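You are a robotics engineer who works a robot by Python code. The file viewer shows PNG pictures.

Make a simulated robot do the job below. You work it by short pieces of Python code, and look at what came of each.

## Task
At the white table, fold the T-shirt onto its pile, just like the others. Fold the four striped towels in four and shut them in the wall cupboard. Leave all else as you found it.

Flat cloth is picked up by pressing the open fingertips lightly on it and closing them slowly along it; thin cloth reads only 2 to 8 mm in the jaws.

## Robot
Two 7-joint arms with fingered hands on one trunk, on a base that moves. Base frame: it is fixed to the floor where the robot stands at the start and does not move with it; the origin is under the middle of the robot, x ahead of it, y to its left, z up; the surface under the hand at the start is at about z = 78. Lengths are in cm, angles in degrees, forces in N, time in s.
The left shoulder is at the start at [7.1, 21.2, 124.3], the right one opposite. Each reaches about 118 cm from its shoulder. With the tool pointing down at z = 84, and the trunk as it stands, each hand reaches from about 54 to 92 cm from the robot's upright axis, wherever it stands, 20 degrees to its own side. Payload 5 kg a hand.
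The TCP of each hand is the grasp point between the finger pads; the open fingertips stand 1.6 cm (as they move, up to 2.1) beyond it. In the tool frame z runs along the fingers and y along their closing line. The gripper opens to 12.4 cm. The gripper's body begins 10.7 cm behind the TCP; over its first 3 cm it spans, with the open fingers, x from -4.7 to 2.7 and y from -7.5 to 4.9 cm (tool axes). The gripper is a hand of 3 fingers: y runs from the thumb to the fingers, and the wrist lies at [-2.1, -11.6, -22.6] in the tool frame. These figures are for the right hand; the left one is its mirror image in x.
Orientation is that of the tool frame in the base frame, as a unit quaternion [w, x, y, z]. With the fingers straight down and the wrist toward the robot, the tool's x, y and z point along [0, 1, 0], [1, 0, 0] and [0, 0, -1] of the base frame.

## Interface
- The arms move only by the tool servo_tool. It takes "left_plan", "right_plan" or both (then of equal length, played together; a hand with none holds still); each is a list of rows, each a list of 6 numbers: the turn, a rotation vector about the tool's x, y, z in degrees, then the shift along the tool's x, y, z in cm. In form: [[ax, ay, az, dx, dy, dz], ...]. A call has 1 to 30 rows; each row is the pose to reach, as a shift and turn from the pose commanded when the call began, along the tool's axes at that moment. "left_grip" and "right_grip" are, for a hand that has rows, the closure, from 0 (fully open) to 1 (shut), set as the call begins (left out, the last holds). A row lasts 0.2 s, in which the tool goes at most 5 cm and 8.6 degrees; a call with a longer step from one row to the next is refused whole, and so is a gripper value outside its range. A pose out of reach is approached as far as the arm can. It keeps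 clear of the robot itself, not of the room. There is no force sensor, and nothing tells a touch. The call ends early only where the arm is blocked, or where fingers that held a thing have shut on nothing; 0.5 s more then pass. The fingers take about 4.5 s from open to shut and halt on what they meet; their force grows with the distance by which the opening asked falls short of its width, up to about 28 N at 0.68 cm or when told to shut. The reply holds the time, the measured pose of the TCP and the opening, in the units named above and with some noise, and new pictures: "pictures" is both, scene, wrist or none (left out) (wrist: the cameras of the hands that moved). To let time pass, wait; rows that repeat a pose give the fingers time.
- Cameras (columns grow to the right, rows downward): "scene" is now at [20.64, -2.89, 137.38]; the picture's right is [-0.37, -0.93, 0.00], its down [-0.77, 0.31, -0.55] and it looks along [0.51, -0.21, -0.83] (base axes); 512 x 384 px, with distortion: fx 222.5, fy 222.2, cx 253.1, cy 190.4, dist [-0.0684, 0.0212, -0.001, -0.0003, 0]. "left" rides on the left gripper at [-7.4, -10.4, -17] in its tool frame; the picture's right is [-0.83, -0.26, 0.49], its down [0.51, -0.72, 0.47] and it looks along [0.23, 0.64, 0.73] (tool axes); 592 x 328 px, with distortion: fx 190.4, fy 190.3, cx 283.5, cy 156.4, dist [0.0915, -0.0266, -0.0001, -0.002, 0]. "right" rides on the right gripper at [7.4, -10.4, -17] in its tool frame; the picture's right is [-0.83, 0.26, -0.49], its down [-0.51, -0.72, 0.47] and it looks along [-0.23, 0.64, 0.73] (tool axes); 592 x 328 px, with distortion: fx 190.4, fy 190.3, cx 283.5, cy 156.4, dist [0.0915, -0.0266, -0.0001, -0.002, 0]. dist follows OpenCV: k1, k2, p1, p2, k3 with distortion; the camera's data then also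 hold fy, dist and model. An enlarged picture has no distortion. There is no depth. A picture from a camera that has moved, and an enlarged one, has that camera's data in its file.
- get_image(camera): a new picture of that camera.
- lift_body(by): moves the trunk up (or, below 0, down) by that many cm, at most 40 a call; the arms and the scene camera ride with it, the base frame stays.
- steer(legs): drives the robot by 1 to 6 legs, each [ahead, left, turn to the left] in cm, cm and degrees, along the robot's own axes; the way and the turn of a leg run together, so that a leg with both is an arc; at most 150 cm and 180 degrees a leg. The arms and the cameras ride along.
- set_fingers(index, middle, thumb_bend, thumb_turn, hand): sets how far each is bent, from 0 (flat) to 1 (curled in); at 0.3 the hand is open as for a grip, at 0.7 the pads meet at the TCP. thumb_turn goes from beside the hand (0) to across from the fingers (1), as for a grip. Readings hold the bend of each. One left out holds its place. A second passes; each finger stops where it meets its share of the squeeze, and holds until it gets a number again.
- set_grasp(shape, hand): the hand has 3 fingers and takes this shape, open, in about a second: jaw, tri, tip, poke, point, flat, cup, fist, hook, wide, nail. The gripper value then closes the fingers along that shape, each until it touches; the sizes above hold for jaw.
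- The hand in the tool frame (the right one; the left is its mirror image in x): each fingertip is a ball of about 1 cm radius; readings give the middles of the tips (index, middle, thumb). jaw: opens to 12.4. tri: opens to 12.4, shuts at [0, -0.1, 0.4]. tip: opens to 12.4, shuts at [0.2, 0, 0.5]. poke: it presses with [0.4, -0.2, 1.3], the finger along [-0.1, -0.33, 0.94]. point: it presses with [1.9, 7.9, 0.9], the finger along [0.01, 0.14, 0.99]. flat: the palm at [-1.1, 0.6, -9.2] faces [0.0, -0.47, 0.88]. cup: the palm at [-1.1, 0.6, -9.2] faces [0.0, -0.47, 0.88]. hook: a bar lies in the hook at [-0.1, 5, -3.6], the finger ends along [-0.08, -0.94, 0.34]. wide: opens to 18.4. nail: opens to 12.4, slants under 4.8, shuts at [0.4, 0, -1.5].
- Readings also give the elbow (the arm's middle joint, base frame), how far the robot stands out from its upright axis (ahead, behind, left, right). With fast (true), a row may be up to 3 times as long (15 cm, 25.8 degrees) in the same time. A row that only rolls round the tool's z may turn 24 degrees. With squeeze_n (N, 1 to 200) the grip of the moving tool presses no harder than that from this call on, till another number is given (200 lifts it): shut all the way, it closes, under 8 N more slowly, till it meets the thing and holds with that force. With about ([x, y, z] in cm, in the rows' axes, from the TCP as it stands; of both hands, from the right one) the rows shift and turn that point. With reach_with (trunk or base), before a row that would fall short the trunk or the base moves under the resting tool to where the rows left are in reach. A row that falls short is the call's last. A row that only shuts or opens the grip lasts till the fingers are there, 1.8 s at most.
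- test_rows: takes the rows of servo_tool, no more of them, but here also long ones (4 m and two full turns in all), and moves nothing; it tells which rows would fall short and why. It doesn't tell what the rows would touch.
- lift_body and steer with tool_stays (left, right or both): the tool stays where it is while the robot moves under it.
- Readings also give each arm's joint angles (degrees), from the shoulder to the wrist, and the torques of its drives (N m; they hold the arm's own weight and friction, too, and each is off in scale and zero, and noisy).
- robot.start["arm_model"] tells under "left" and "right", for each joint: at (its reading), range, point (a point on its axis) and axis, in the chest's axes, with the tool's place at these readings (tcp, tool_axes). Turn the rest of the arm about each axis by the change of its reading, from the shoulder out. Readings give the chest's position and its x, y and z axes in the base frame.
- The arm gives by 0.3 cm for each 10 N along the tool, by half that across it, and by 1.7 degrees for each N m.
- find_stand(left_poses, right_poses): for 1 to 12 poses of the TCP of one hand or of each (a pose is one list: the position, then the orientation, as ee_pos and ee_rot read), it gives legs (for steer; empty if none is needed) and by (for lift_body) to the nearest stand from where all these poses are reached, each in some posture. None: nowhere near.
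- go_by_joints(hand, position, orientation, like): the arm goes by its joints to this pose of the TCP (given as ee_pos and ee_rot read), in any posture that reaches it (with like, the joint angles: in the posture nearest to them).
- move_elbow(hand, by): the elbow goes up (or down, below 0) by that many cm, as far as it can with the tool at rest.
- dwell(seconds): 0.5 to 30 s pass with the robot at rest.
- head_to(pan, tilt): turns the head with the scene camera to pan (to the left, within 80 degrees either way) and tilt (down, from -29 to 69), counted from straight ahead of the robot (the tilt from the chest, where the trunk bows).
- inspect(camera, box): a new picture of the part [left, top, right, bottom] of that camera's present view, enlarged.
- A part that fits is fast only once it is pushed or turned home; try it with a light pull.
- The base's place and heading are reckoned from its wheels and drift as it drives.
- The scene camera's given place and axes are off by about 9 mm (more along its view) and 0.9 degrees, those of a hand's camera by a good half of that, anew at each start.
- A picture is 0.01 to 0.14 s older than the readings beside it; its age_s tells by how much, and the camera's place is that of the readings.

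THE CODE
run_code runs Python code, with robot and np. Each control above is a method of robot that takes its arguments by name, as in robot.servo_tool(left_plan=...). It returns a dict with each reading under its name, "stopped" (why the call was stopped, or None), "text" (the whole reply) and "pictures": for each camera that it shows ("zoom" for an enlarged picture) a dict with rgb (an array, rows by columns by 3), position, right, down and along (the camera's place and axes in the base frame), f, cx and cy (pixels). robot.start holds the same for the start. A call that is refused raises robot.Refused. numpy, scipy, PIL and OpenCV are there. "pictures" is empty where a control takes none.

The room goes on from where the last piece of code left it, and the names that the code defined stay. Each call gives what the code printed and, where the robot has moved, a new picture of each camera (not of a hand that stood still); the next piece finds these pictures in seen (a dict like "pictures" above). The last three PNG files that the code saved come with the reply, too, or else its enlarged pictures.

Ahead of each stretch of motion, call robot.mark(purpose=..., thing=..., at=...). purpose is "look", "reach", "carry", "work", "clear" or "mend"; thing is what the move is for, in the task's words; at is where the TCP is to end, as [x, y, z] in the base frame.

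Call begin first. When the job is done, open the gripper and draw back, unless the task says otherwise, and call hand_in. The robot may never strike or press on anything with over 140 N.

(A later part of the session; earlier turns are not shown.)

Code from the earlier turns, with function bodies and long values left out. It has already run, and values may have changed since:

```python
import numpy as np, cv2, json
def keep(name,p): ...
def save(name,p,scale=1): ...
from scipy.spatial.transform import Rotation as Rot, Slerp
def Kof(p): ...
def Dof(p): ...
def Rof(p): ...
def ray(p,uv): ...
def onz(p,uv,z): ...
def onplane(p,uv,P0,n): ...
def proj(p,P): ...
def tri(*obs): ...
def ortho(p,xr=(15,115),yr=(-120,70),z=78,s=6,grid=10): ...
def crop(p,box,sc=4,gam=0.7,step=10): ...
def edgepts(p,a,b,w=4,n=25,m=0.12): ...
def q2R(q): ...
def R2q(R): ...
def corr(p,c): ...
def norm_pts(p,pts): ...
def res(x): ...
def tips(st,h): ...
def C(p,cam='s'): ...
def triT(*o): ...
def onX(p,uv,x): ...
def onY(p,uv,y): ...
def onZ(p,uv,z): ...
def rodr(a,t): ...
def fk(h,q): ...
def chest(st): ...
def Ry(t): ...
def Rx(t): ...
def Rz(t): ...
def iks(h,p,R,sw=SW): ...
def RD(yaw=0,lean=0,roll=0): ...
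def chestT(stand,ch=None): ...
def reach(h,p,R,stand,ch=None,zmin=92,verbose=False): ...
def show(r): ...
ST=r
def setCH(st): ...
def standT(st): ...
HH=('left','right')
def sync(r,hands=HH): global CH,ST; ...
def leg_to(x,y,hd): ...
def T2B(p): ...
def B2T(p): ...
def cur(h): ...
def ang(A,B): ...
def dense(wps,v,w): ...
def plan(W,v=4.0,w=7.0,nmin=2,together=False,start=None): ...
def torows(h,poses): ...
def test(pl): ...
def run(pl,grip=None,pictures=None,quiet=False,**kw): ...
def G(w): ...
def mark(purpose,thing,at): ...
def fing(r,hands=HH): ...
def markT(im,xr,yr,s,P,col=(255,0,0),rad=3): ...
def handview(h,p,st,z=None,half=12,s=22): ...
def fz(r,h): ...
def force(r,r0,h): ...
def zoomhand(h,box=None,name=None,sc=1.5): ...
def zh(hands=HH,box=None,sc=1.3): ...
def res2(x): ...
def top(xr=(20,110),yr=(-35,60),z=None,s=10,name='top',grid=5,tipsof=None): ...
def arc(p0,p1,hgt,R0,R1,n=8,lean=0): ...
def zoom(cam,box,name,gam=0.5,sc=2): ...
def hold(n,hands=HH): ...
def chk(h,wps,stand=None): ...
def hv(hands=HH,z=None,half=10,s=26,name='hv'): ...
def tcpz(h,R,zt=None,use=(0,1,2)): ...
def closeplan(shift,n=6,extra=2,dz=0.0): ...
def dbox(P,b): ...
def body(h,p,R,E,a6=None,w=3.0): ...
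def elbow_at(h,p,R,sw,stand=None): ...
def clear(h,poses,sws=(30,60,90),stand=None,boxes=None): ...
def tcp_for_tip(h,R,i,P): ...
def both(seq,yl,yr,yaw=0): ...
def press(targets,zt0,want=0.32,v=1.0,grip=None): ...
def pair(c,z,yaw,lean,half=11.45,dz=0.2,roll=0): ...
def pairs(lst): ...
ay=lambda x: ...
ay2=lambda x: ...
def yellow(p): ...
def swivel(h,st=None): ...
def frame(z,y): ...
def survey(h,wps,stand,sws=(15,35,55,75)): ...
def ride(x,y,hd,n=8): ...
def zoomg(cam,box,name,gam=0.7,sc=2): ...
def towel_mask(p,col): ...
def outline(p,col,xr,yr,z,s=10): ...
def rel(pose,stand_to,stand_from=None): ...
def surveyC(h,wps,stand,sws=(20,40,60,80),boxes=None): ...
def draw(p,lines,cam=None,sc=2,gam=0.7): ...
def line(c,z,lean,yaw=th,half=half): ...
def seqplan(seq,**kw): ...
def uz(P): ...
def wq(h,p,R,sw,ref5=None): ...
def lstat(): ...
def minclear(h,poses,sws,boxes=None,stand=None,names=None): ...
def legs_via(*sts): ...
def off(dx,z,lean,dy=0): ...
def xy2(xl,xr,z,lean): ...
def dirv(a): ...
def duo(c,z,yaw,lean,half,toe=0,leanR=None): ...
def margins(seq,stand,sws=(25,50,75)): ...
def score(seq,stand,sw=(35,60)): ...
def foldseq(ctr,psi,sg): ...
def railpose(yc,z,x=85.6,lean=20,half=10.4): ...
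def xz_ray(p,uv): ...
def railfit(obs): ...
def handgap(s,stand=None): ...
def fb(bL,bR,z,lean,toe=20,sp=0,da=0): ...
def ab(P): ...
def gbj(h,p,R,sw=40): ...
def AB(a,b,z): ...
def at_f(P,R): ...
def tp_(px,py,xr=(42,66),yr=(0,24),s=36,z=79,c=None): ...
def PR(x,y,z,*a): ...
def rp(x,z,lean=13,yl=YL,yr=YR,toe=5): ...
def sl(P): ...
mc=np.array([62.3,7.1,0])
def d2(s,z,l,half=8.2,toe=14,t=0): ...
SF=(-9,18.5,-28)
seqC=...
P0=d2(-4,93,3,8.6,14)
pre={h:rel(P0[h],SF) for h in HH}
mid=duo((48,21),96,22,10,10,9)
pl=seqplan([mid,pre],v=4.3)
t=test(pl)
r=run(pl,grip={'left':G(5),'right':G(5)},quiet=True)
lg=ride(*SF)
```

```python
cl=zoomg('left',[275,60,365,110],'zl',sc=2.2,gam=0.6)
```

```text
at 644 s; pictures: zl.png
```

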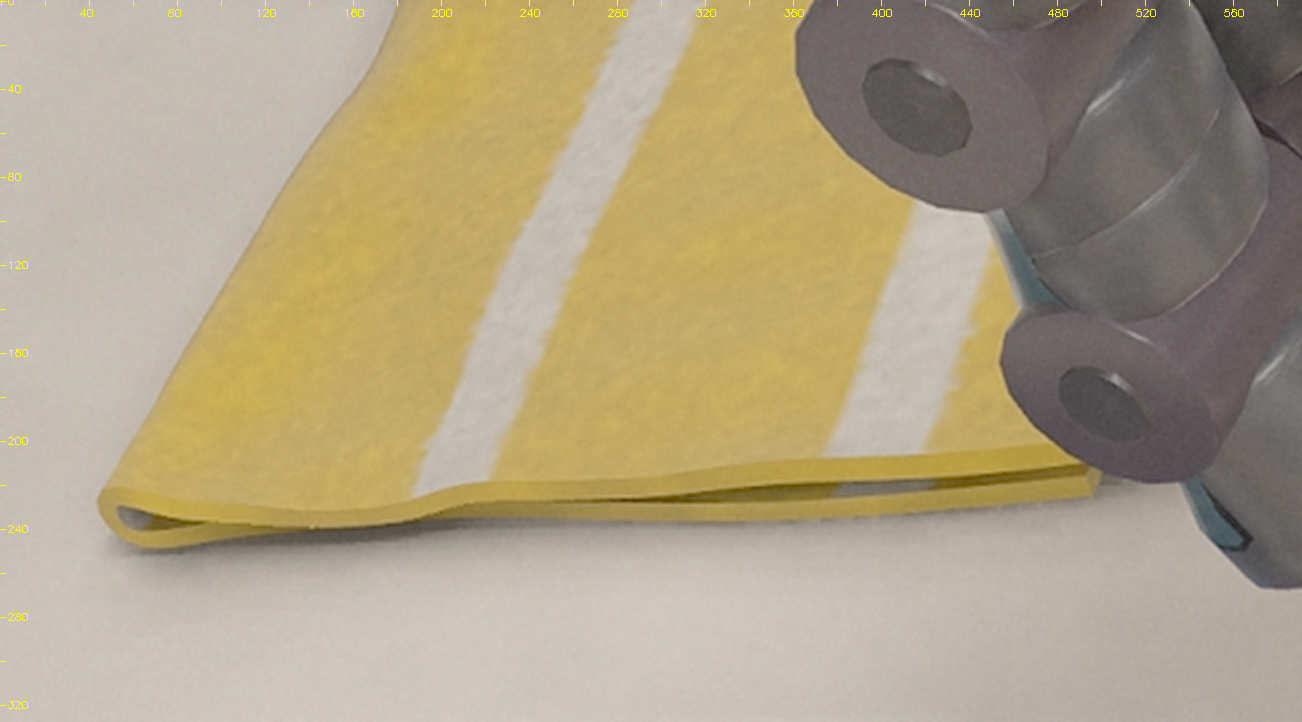

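```python
r=robot.steer(legs=[lg]); sync(r); print(r['stopped'],standT(r),cur('left')[0],cur('right')[0])
cs=top((38,88),(-18,32),z=78.8,s=18,name='top')
pL=robot.get_image(camera='left')['pictures']['left']; pR=robot.get_image(camera='right')['pictures']['right']
save('o',np.hstack([ortho(C(pL,'left'),(38,88),(-18,32),78.8,14,5),ortho(C(pR,'right'),(38,88),(-18,32),78.8,14,5)]))
```

```text
None (np.float64(-9.96548104595926), np.float64(19.436079530672504), np.float64(-28.500000000000004)) [65.93 15.01 92.97] [52.01  4.85 92.89]
at 650 s; pictures: scene, right, left, top.png, o.png
```

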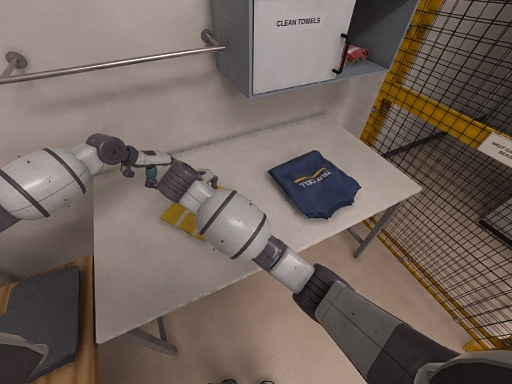

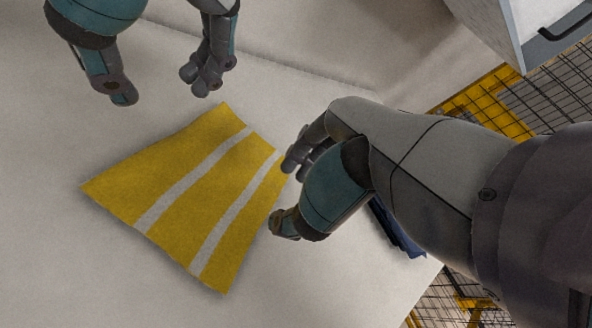

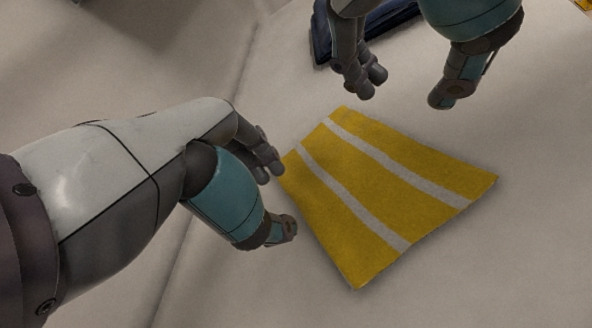

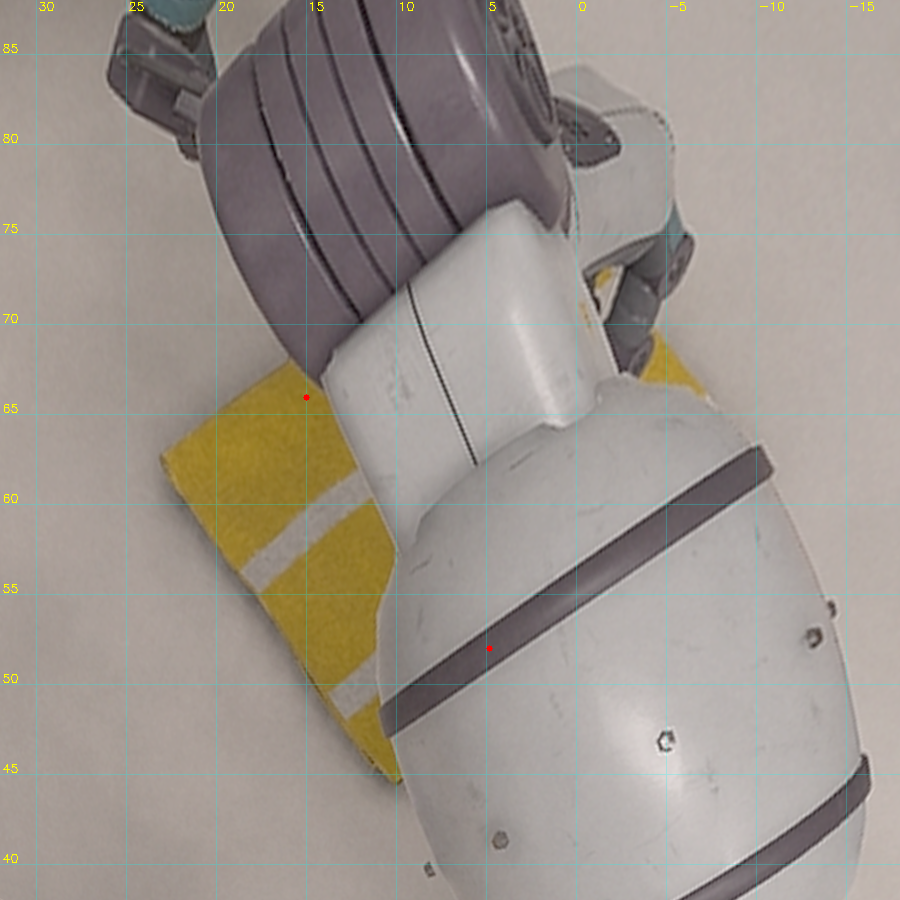

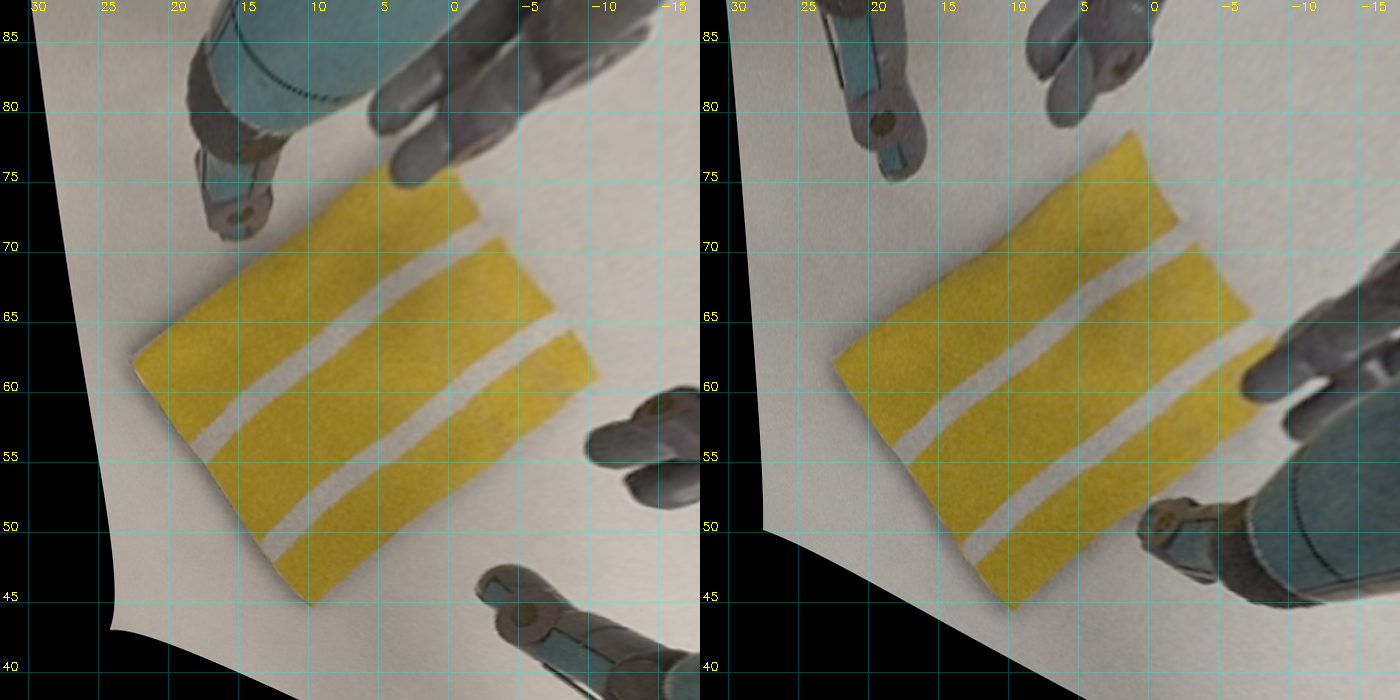

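```python
cl=zoomg('left',[260,90,520,300],'zl',sc=1.8); cr=zoomg('right',[60,90,320,300],'zr',sc=1.8)
```

```text
at 650 s; pictures: zl.png, zr.png
```

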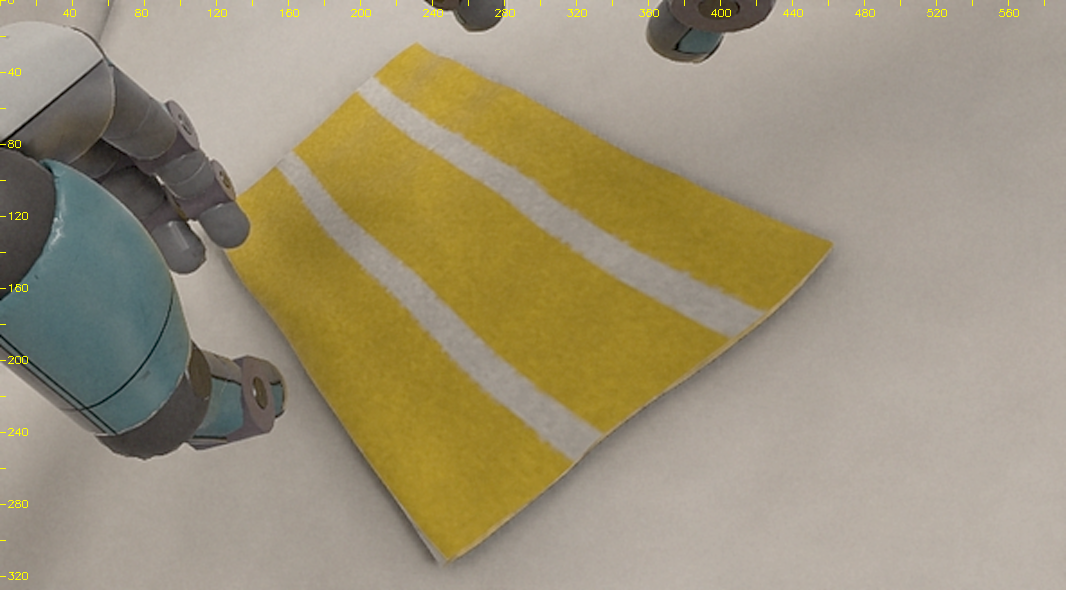

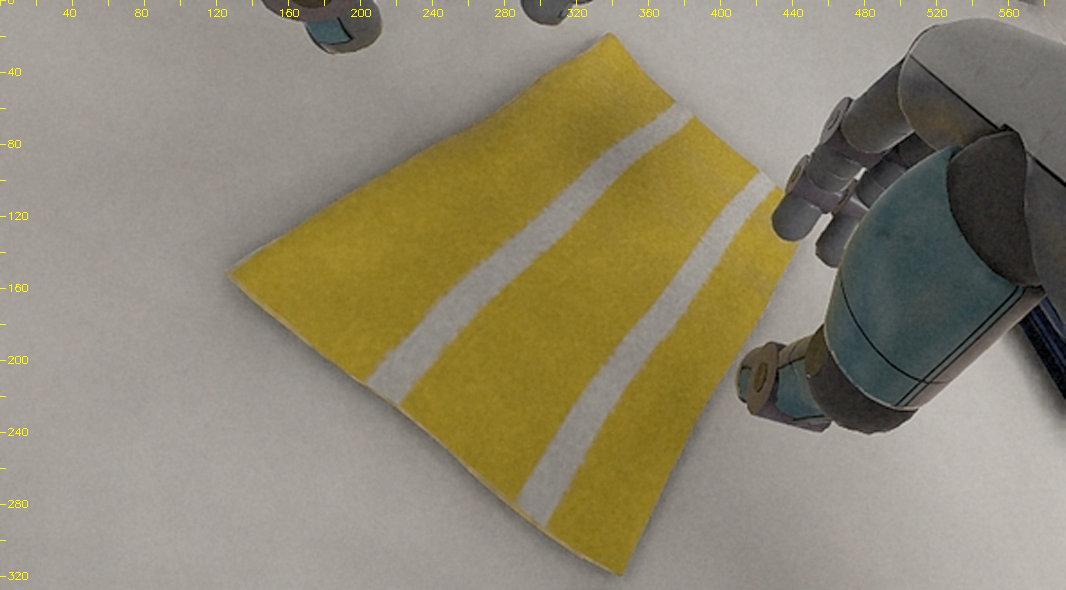

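```python
F={'A':((246,311),(128,152)),'B':((462,134),(346,318)),'s1n':((327,249),(212,219)),'s2n':((416,181),(295,287)),'s1f':((158,88),(380,60)),'s2f':((203,46),(428,100))}
Q={}
for k,(a,b) in F.items():
    Q[k]=(onZ(cl,a,79.1)+onZ(cr,b,79.1))/2; print(k,triT((cl,a),(cr,b)),onZ(cl,a,79.1).round(1),onZ(cr,b,79.1).round(1))
Q['C']=onZ(cl,(231,24),79.2); Q['D']=onZ(cr,(339,18),79.4); print(Q['C'],Q['D'])
m0=(Q['B']+Q['C'])/2; m1=(Q['A']+Q['D'])/2; ms1=(Q['s1n']+Q['s1f'])/2; ms2=(Q['s2n']+Q['s2f'])/2
print(m0,ms2,ms1,m1, np.degrees(np.arctan2(*(m1-m0)[[1,0]])), np.linalg.norm(m1-m0), np.linalg.norm(Q['s1n']-Q['s1f']))
print('fold mid',onZ(cr,(268,68),79.3),onZ(cr,(235,85),79.3),onZ(cl,(170,203),79.3),'hem mid',onZ(cl,(330,78),79.1),onZ(cr,(405,195),79.1))
```

```text
A (array([62.5, 22.6, 77.9]), [0.01, 0.01]) [62.2 22.7 79.1] [61.9 22.5 79.1]
B (array([44.2,  9.2, 77.7]), [0.02, 0.02]) [44.7  9.8 79.1] [44.4  9.6 79.1]
s1n (array([55.5, 17.8, 77.7]), [0.03, 0.03]) [55.5 18.  79.1] [55.2 17.8 79.1]
s2n (array([48.2, 12.6, 77.4]), [0.0, 0.0]) [48.5 13.2 79.1] [48.2 12.9 79.1]
s1f (array([72.6, -3.9, 77.3]), [0.05, 0.05]) [71.6 -2.5 79.1] [71.2 -2.7 79.1]
s2f (array([ 65.8, -10.3,  76.4]), [0.09, 0.09]) [64.9 -7.7 79.1] [64.3 -7.9 79.1]
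[ 60.85 -10.06  79.2 ] [78.04  1.47 79.4 ]
[52.71 -0.17 79.15] [56.47  2.6  79.1 ] [63.38  7.65 79.1 ] [70.05 12.02 79.25] 35.08888349204369 21.191754870206733 25.9934743062143
fold mid [69.73 11.52 79.3 ] [67.68 14.78 79.3 ] [69.13 13.63 79.3 ] hem mid [51.82  2.09 79.1 ] [52.59  0.55 79.1 ]
at 650 s; pictures: none, as the robot has not moved
```

```python
mc=np.array([61.55,5.9,0]); y2=-55; e2=dirv(y2)
def d2(s,z,l,half=8.1,toe=14.5,t=0): return duo(mc+e2*s+dirv(y2+90)*t,z,y2,l,half,toe)
print(handgap(d2(0,80,1.5)))
pl=seqplan([d2(-0.5,86,1.5),d2(0,82.5,1.5)],v=2.8); t=test(pl); assert 'every row' in t['text']
r=run(pl,quiet=True); fing(r); print(swivel('left'),swivel('right'))
pL=robot.get_image(camera='left')['pictures']['left']; pR=robot.get_image(camera='right')['pictures']['right']
ims=[]
for p_,h in ((pL,'left'),(pR,'right')):
    im=ortho(C(p_,h),(40,82),(-15,27),79.1,17,5)
    for hh in HH:
        for tp in B2T(tips(r,hh)): markT(im,(40,82),(-15,27),17,tp)
    ims.append(im)
save('o',np.hstack(ims))
```

```text
(2.9, (np.int64(0), np.int64(0)))
6 rows; every row is in reach
left fingertips at the last pose, as now bent (base frame): [[67.6, -13.0, 82.1], [70.0, -13.0, 82.2], [68.1, -6.1, 82.1]]
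right fingertips at the last pose, as now bent (base frame): [[55.5, -17.0, 82.1], [53.4, -18.3, 82.1], [51.0, -11.6, 82.1]]
 left err=[ 0.03 -0.1   0.09] w=4.92 bend=[0.54, 0.54, 0.55, 1.0] tipz=[82.18 82.15 82.11] tool=[[-0.95, 3.45, 0.49], [1.54, 3.48, 0.53], [-0.03, -3.53, 0.4]]
 right err=[0.   0.03 0.04] w=4.92 bend=[0.54, 0.54, 0.54, 1.0] tipz=[82.17 82.23 82.17] tool=[[0.94, 3.35, 0.48], [-1.66, 3.43, 0.41], [0.02, -3.49, 0.26]]
79.0 13.0
at 652 s; pictures: scene, right, left, o.png
```

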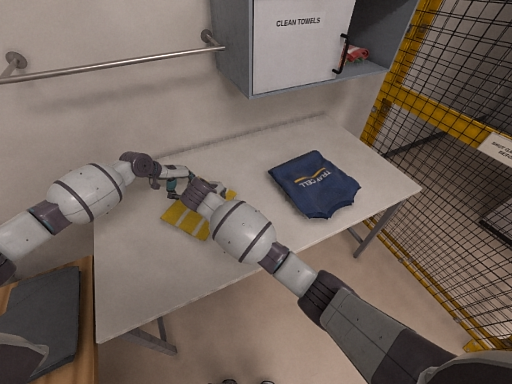

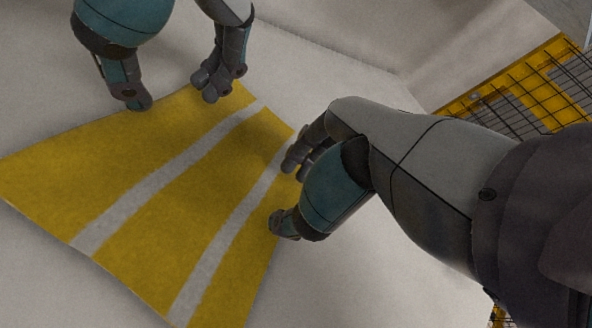

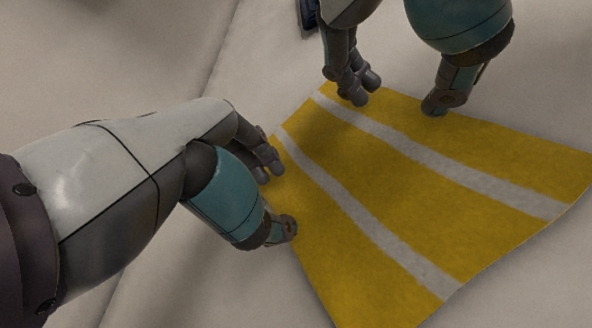

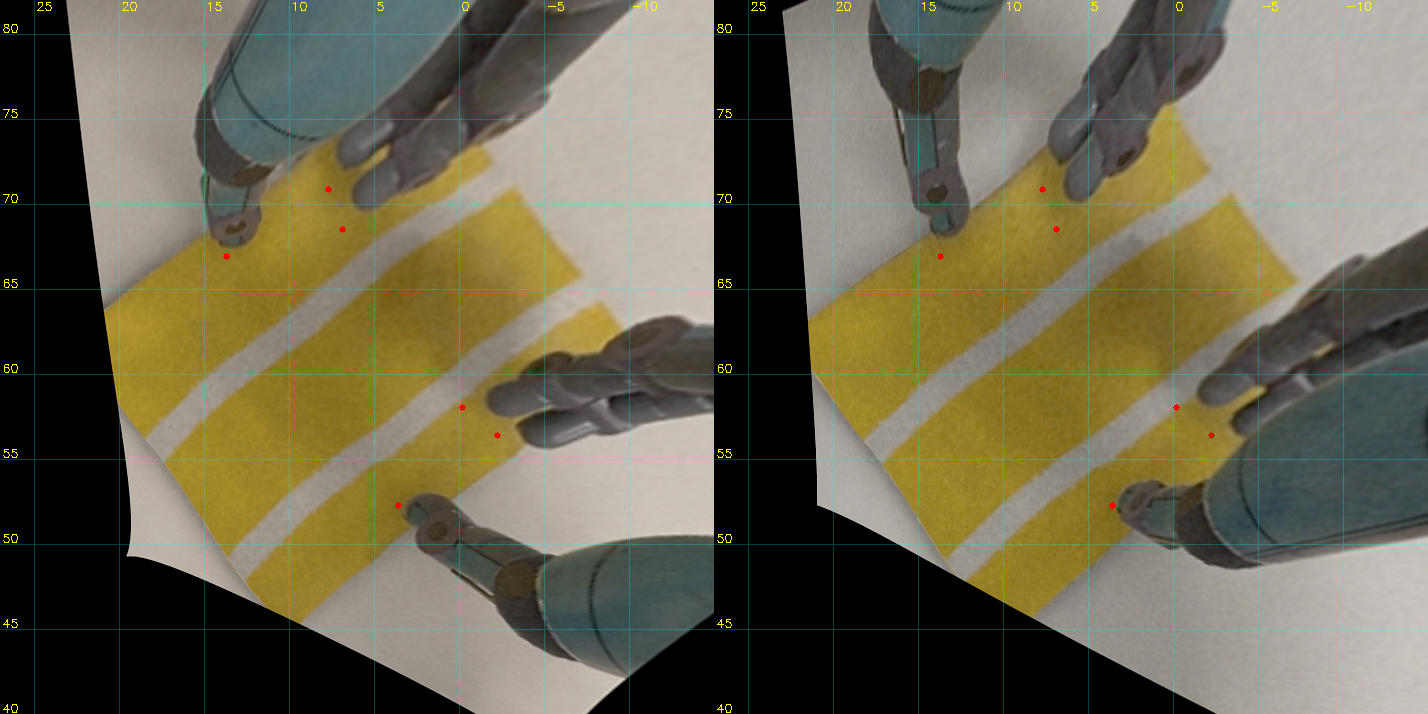

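```python
mc=np.array([61.5,6.1,0]); y2=-54; e2=dirv(y2)
def d2(s,z,l,half=7.9,toe=15.5,t=0): return duo(mc+e2*s+dirv(y2+90)*t,z,y2,l,half,toe)
g=d2(0,80,1.3); print(handgap(g))
r=press({h:(g[h][0][:2],g[h][1]) for h in HH},{'left':79.55,'right':79.75})
zh()
```

```text
(2.9, (np.int64(0), np.int64(0)))
  tip heights [-0.41 -0.45 -0.48]
  tip heights [-0.4  -0.33 -0.34]
 left err=[-0.05 -0.11  0.19] w=5.01 bend=[0.54, 0.54, 0.54, 1.0] tipz=[79.8  79.77 79.89] tool=[[-0.95, 3.45, 0.49], [1.54, 3.48, 0.53], [0.01, -3.52, 0.24]]
 right err=[-0.   -0.03  0.2 ] w=4.95 bend=[0.54, 0.54, 0.54, 1.0] tipz=[79.93 79.99 79.98] tool=[[0.75, 3.51, 0.47], [-1.66, 3.43, 0.41], [0.02, -3.49, 0.26]]
at 653 s; pictures: scene, right, left, zh.png
```

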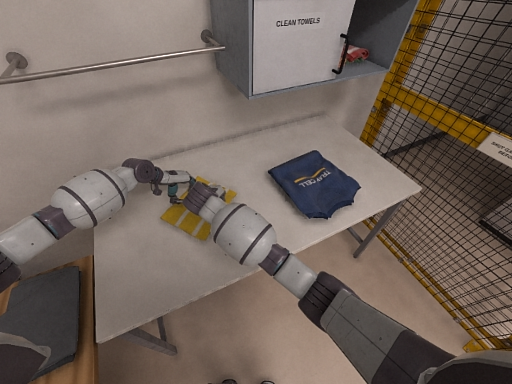

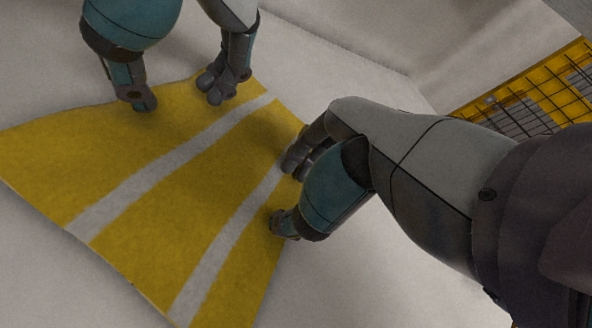

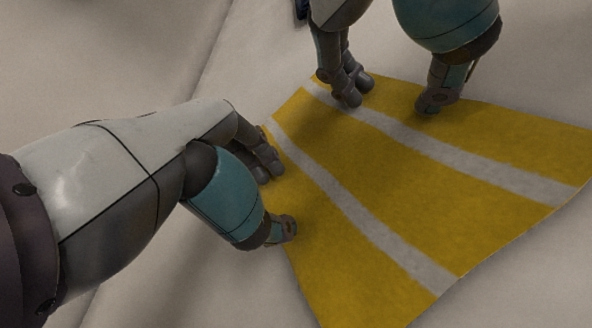

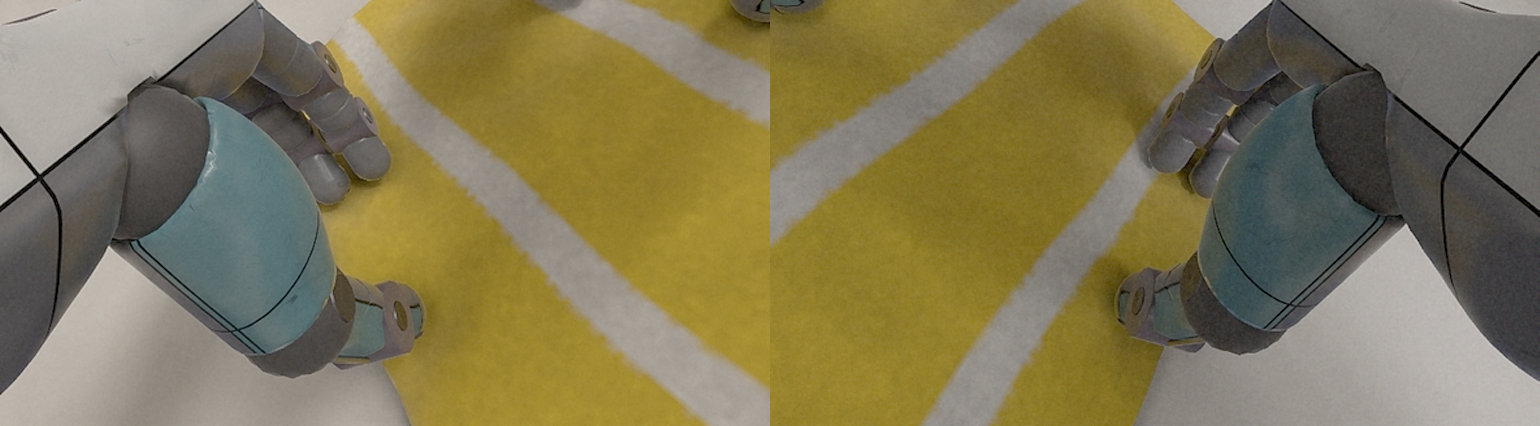

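```python
r=run({h:[(cur(h)[0]+np.array([0,0,-0.17]),cur(h)[1])] for h in HH},quiet=True)
r=run(hold(12),grip={'left':1.0,'right':1.0},quiet=True); fing(r)
mark('work','yellow towel',mc+e2*10+np.array([0,0,82]))
pl=seqplan([d2(0,85,1.5)],v=1.3)
r=run(pl,quiet=True); fing(r)
zh(); cs=zoomg('scene',[150,160,260,250],'zs',sc=2)
```

```text
left err=[-0.2  -0.29  0.44] w=0.0 bend=[0.69, 0.7, 0.68, 1.0] tipz=[79.7  79.85 79.91] tool=[[-0.78, 0.62, 0.61], [1.59, 0.86, 0.46], [-0.05, -1.51, 0.34]]
 right err=[0.1  0.17 0.44] w=0.06 bend=[0.7, 0.71, 0.66, 1.0] tipz=[79.89 80.06 80.09] tool=[[0.71, 0.73, 0.52], [-1.54, 0.73, 0.34], [-0.03, -1.56, 0.26]]
 left err=[-0.15 -0.19  0.02] w=0.0 bend=[0.7, 0.71, 0.68, 1.0] tipz=[84.43 84.6  84.64] tool=[[-0.78, 0.62, 0.61], [1.55, 0.67, 0.43], [-0.05, -1.51, 0.34]]
 right err=[0.1  0.03 0.11] w=0.06 bend=[0.7, 0.71, 0.66, 1.0] tipz=[84.66 84.78 84.79] tool=[[0.57, 0.69, 0.47], [-1.54, 0.73, 0.34], [-0.17, -1.61, 0.28]]
at 660 s; pictures: scene, right, left, zh.png, zs.png
```

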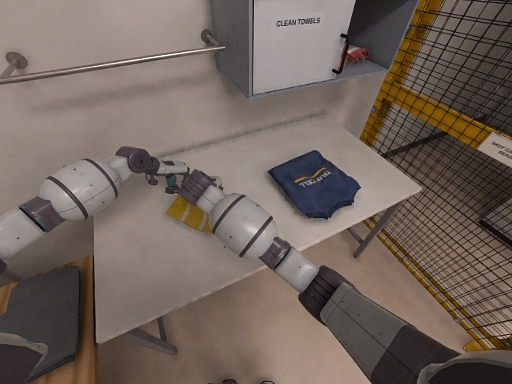

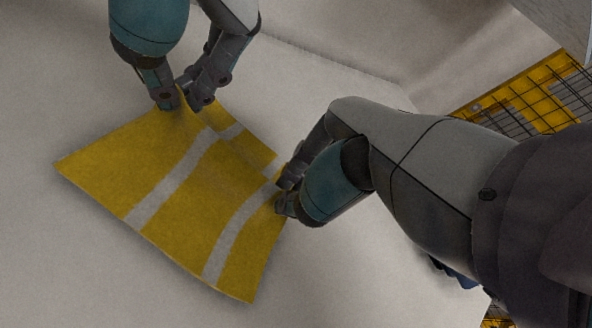

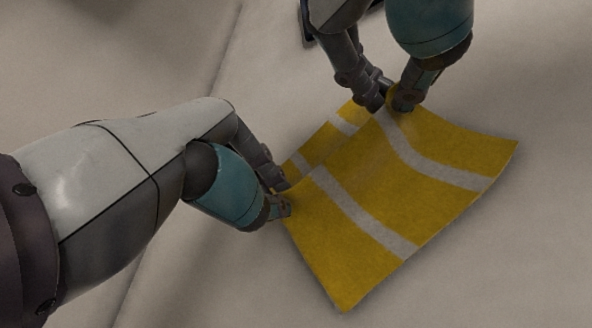

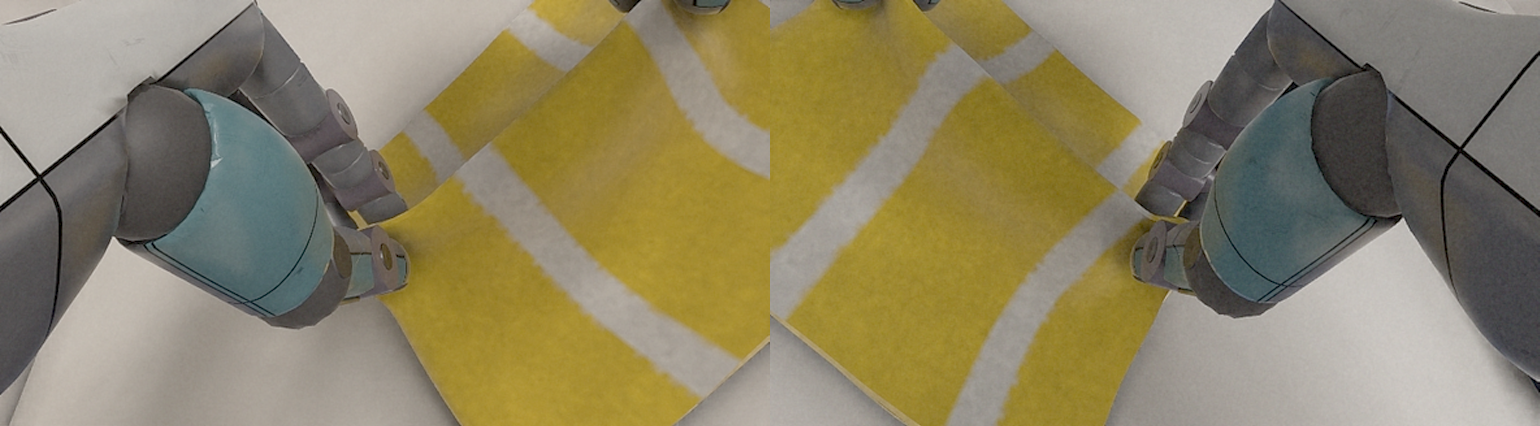

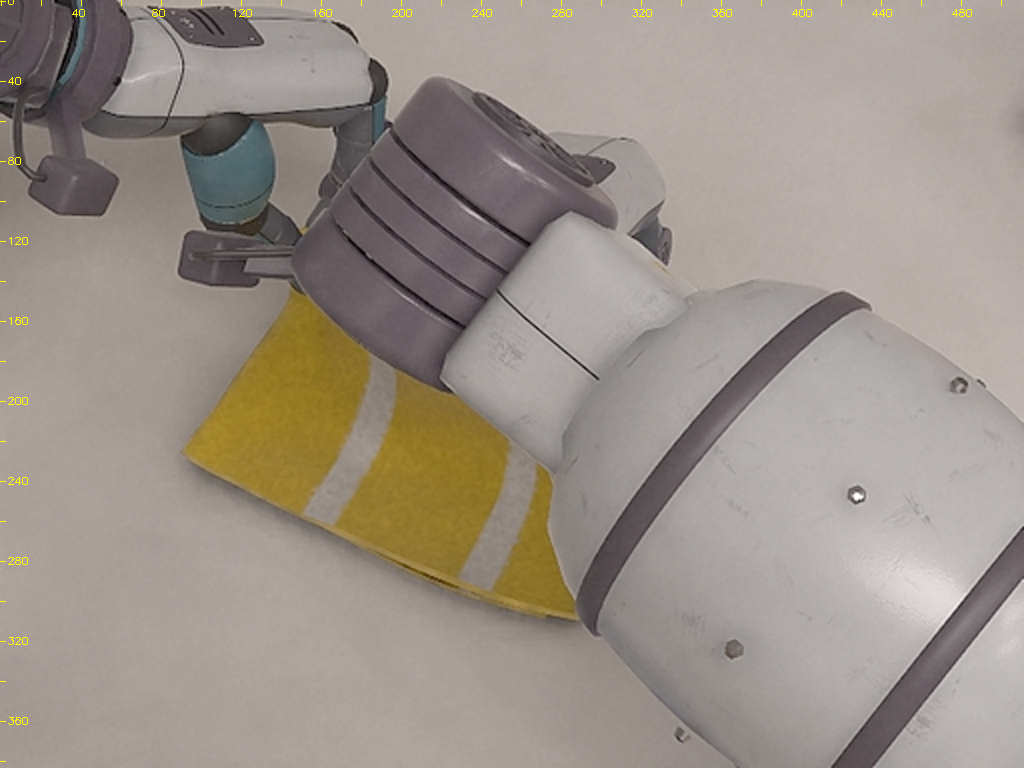

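```python
pl=seqplan([d2(-0.3,89.5,2,t=-0.3),d2(-1.5,94,3,t=-2.5)],v=1.8); t=test(pl); assert 'every row' in t['text']
r=run(pl,quiet=True); fing(r)
cl=zoomg('left',[260,60,520,300],'zl',sc=1.5); cr=zoomg('right',[60,60,320,300],'zr',sc=1.5); cs=zoomg('scene',[130,140,260,250],'zs',sc=1.8)
```

```text
7 rows; every row is in reach
left fingertips at the last pose, as now bent (base frame): [[64.5, -9.4, 93.5], [66.9, -9.3, 93.7], [65.1, -7.3, 93.6]]
right fingertips at the last pose, as now bent (base frame): [[51.2, -14.1, 93.6], [49.4, -15.3, 93.7], [49.3, -12.6, 93.6]]
 left err=[-0.19 -0.18 -0.01] w=0.0 bend=[0.69, 0.71, 0.68, 1.0] tipz=[93.42 93.59 93.58] tool=[[-0.78, 0.62, 0.61], [1.55, 0.67, 0.43], [-0.05, -1.51, 0.34]]
 right err=[-0.01 -0.    0.03] w=0.0 bend=[0.7, 0.71, 0.66, 1.0] tipz=[93.5  93.72 93.63] tool=[[0.67, 0.72, 0.57], [-1.54, 0.73, 0.34], [-0.08, -1.68, 0.31]]
at 663 s; pictures: scene, right, left, zl.png, zr.png, zs.png
```

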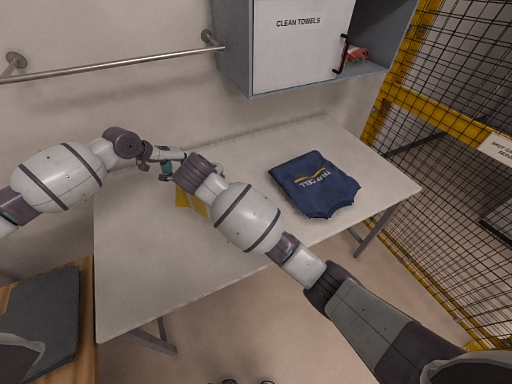

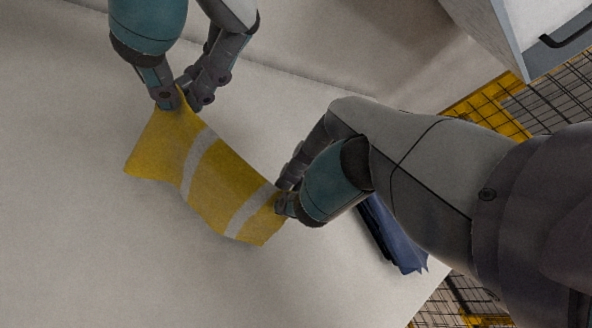

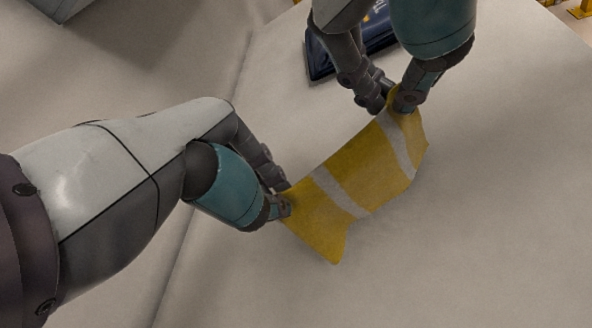

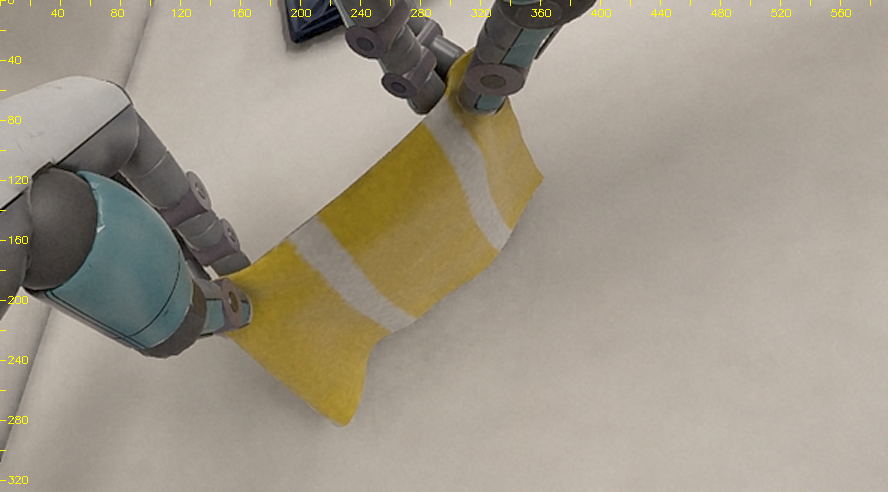

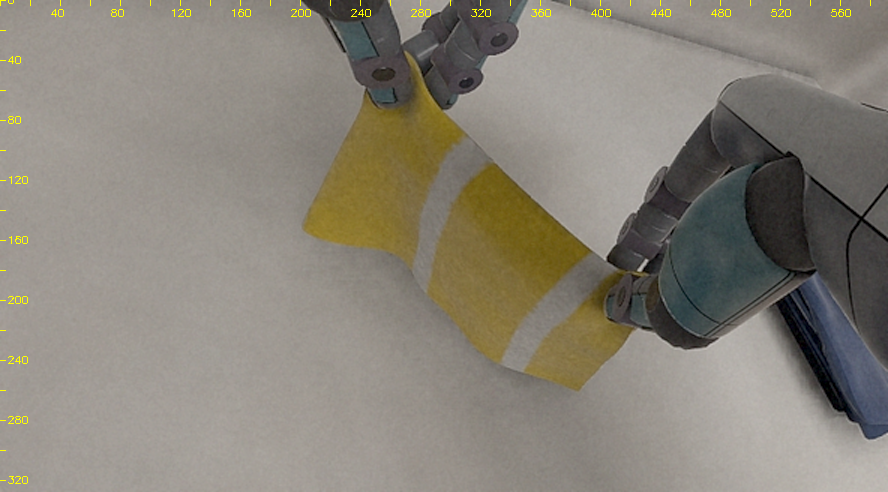

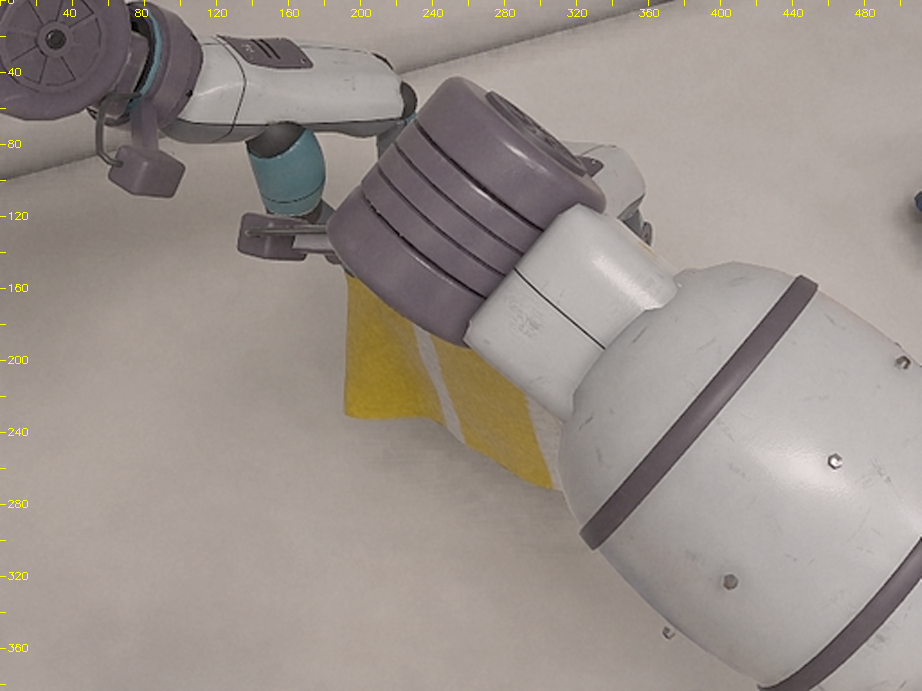

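```python
def st_(P): P=np.array(P); return f"s={(P-mc)[:2]@e2[:2]:.1f} t={(P-mc)[:2]@dirv(y2+90)[:2]:.1f} z={P[2]:.1f}"
for o in [((cl,(227,284)),(cr,(201,153)),(cs,(192,231))),((cl,(268,217)),(cr,(280,187)),(cs,(253,242))),((cl,(336,161)),(cr,(342,246))),((cl,(362,118)),(cr,(385,260)))]:
    P,e=triT(*o); print(st_(P),e)
def d3(s,z,tilt,t=-2.5,half=7.9,toe=15.5):
    g=d2(s,z,1.5,half,toe,t); Rt=Rot.from_rotvec(-dirv(y2+90)*np.radians(tilt)).as_matrix()
    return {h:(g[h][0],Rt@g[h][1]) for h in g}
print(d3(0,90,20)['left'][1][:,2]@e2)
seqB=[d3(10,94,6),d3(9,91.5,10),d3(6,89.8,12),d3(1,88.5,14),d3(-3,85.5,16),d3(-6,82,18),d3(-7.5,82.6,18)]
margins(seqB,standT(ST),sws=(15,30,60)); print([handgap(s)[0] for s in seqB]); print(swivel('right'))
margins([{'right':PR(68,14,80,36,-5)}],standT(ST))
```

```text
s=-7.1 t=6.7 z=81.7 [0.12, 0.29, 0.18]
s=-4.9 t=-0.6 z=81.6 [0.18, 0.39, 0.22]
s=-4.2 t=-10.0 z=79.0 [0.08, 0.08]
s=-3.4 t=-14.4 z=81.5 [0.2, 0.2]
0.3656065982411974
   l:35/42/60 q6=-73  r:25/25/28 q6=-90
   l:35/45/60 q6=-68  r:25/27/28 q6=-88
   l:35/45/56 q6=-66  r:26/26/26 q6=-89
   l:34/44/50 q6=-67  r:25/22/21 q6=-93
   l:32/43/48 q6=-66  r:25/21/19 q6=-94
   l:30/40/48 q6=-64  r:25/20/17 q6=-95
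   l:29/40/46 q6=-66  r:23/18/15 q6=-97
[2.9, 2.9, 2.9, 2.9, 2.9, 2.9, 2.9]
16.0
   r:11/14/14 q6=-48
at 663 s; pictures: none, as the robot has not moved
```

```python
seqB=[d3(5,94,9),d3(7.5,92.6,14),d3(6,90.6,15),d3(2.5,89.4,15),d3(-2,88.3,15)]
pl=seqplan(seqB,v=1.8); t=test(pl); assert 'every row' in t['text']
r=run(pl,quiet=True); fing(r)
cl=zoomg('left',[260,60,520,300],'zl',sc=1.5); cr=zoomg('right',[60,60,320,300],'zr',sc=1.5); cs=zoomg('scene',[130,140,260,250],'zs',sc=1.8)
```

```text
13 rows; every row is in reach
left fingertips at the last pose, as now bent (base frame): [[64.3, -9.1, 87.9], [66.7, -8.9, 88.3], [65.0, -6.9, 87.6]]
right fingertips at the last pose, as now bent (base frame): [[51.1, -13.6, 87.9], [49.3, -14.9, 88.2], [49.1, -12.2, 87.5]]
 left err=[-0.08 -0.13 -0.03] w=0.0 bend=[0.69, 0.71, 0.69, 1.0] tipz=[87.76 88.14 87.48] tool=[[-0.82, 0.76, 0.69], [1.55, 0.67, 0.43], [0.01, -1.41, 0.42]]
 right err=[0.02 0.04 0.02] w=0.0 bend=[0.68, 0.71, 0.67, 1.0] tipz=[87.8  88.05 87.51] tool=[[0.9, 0.62, 0.66], [-1.67, 0.56, 0.55], [-0.06, -1.58, 0.4]]
at 666 s; pictures: scene, right, left, zl.png, zr.png, zs.png
```

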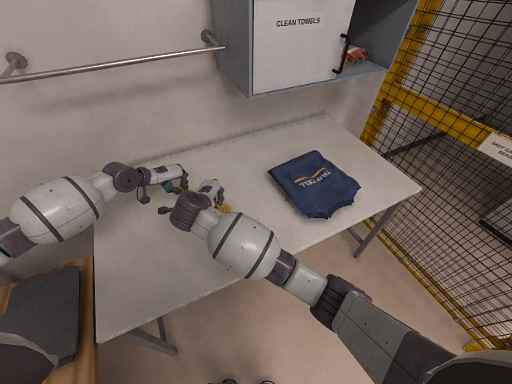

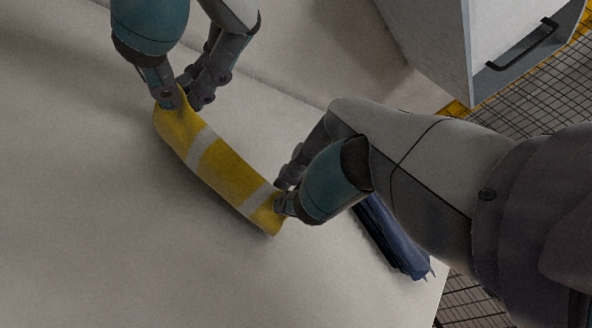

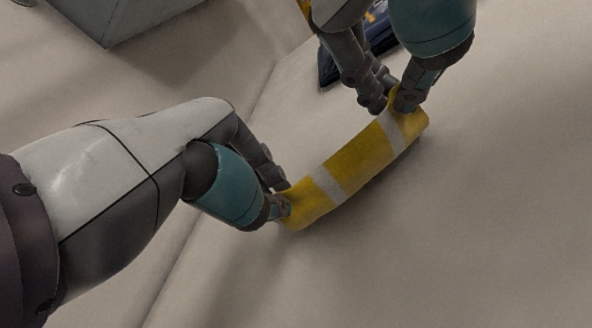

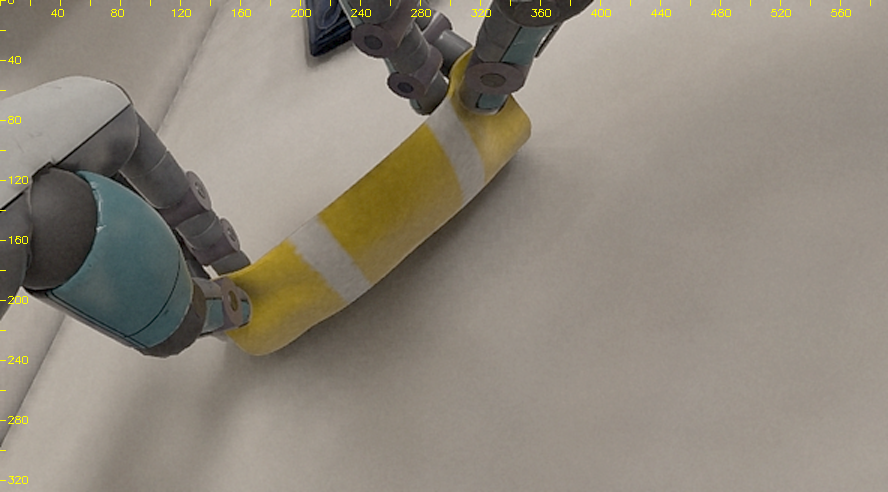

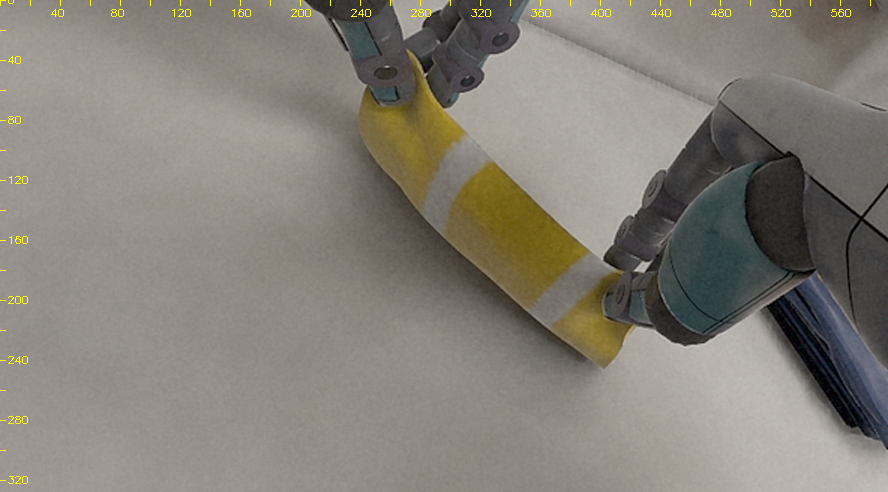

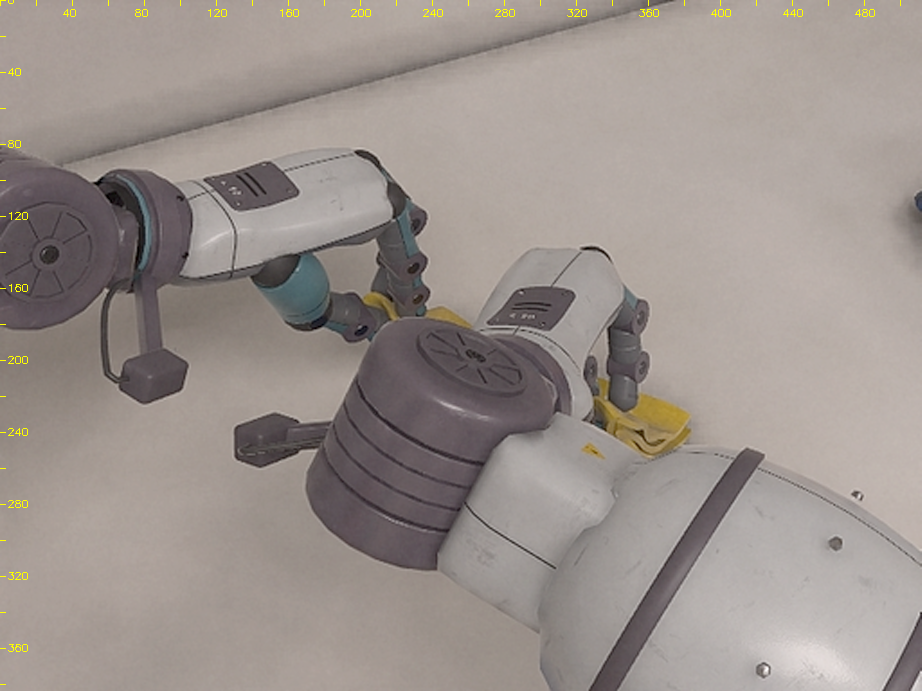

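```python
pl=seqplan([d3(-5.5,85.6,17),d3(-8,81.8,20)],v=1.6); t=test(pl); assert 'every row' in t['text']
r=run(pl,quiet=True); fing(r)
cl=zoomg('left',[260,40,520,280],'zl',sc=1.5); cr=zoomg('right',[60,40,320,280],'zr',sc=1.5); cs=zoomg('scene',[150,160,260,250],'zs',sc=1.8)
```

```text
7 rows; every row is in reach
left fingertips at the last pose, as now bent (base frame): [[62.4, -3.5, 81.5], [64.7, -3.2, 81.9], [63.1, -1.4, 81.0]]
right fingertips at the last pose, as now bent (base frame): [[49.3, -7.9, 81.4], [47.1, -9.3, 81.7], [47.3, -6.6, 80.9]]
 left err=[-0.07 -0.14  0.09] w=0.0 bend=[0.69, 0.71, 0.69, 1.0] tipz=[81.44 81.87 81.  ] tool=[[-0.82, 0.76, 0.69], [1.55, 0.67, 0.43], [0.01, -1.41, 0.42]]
 right err=[-0.01  0.06  0.01] w=0.0 bend=[0.68, 0.71, 0.68, 1.0] tipz=[81.34 81.64 80.88] tool=[[0.9, 0.62, 0.66], [-1.67, 0.56, 0.55], [-0.06, -1.58, 0.4]]
at 668 s; pictures: scene, right, left, zl.png, zr.png, zs.png
```

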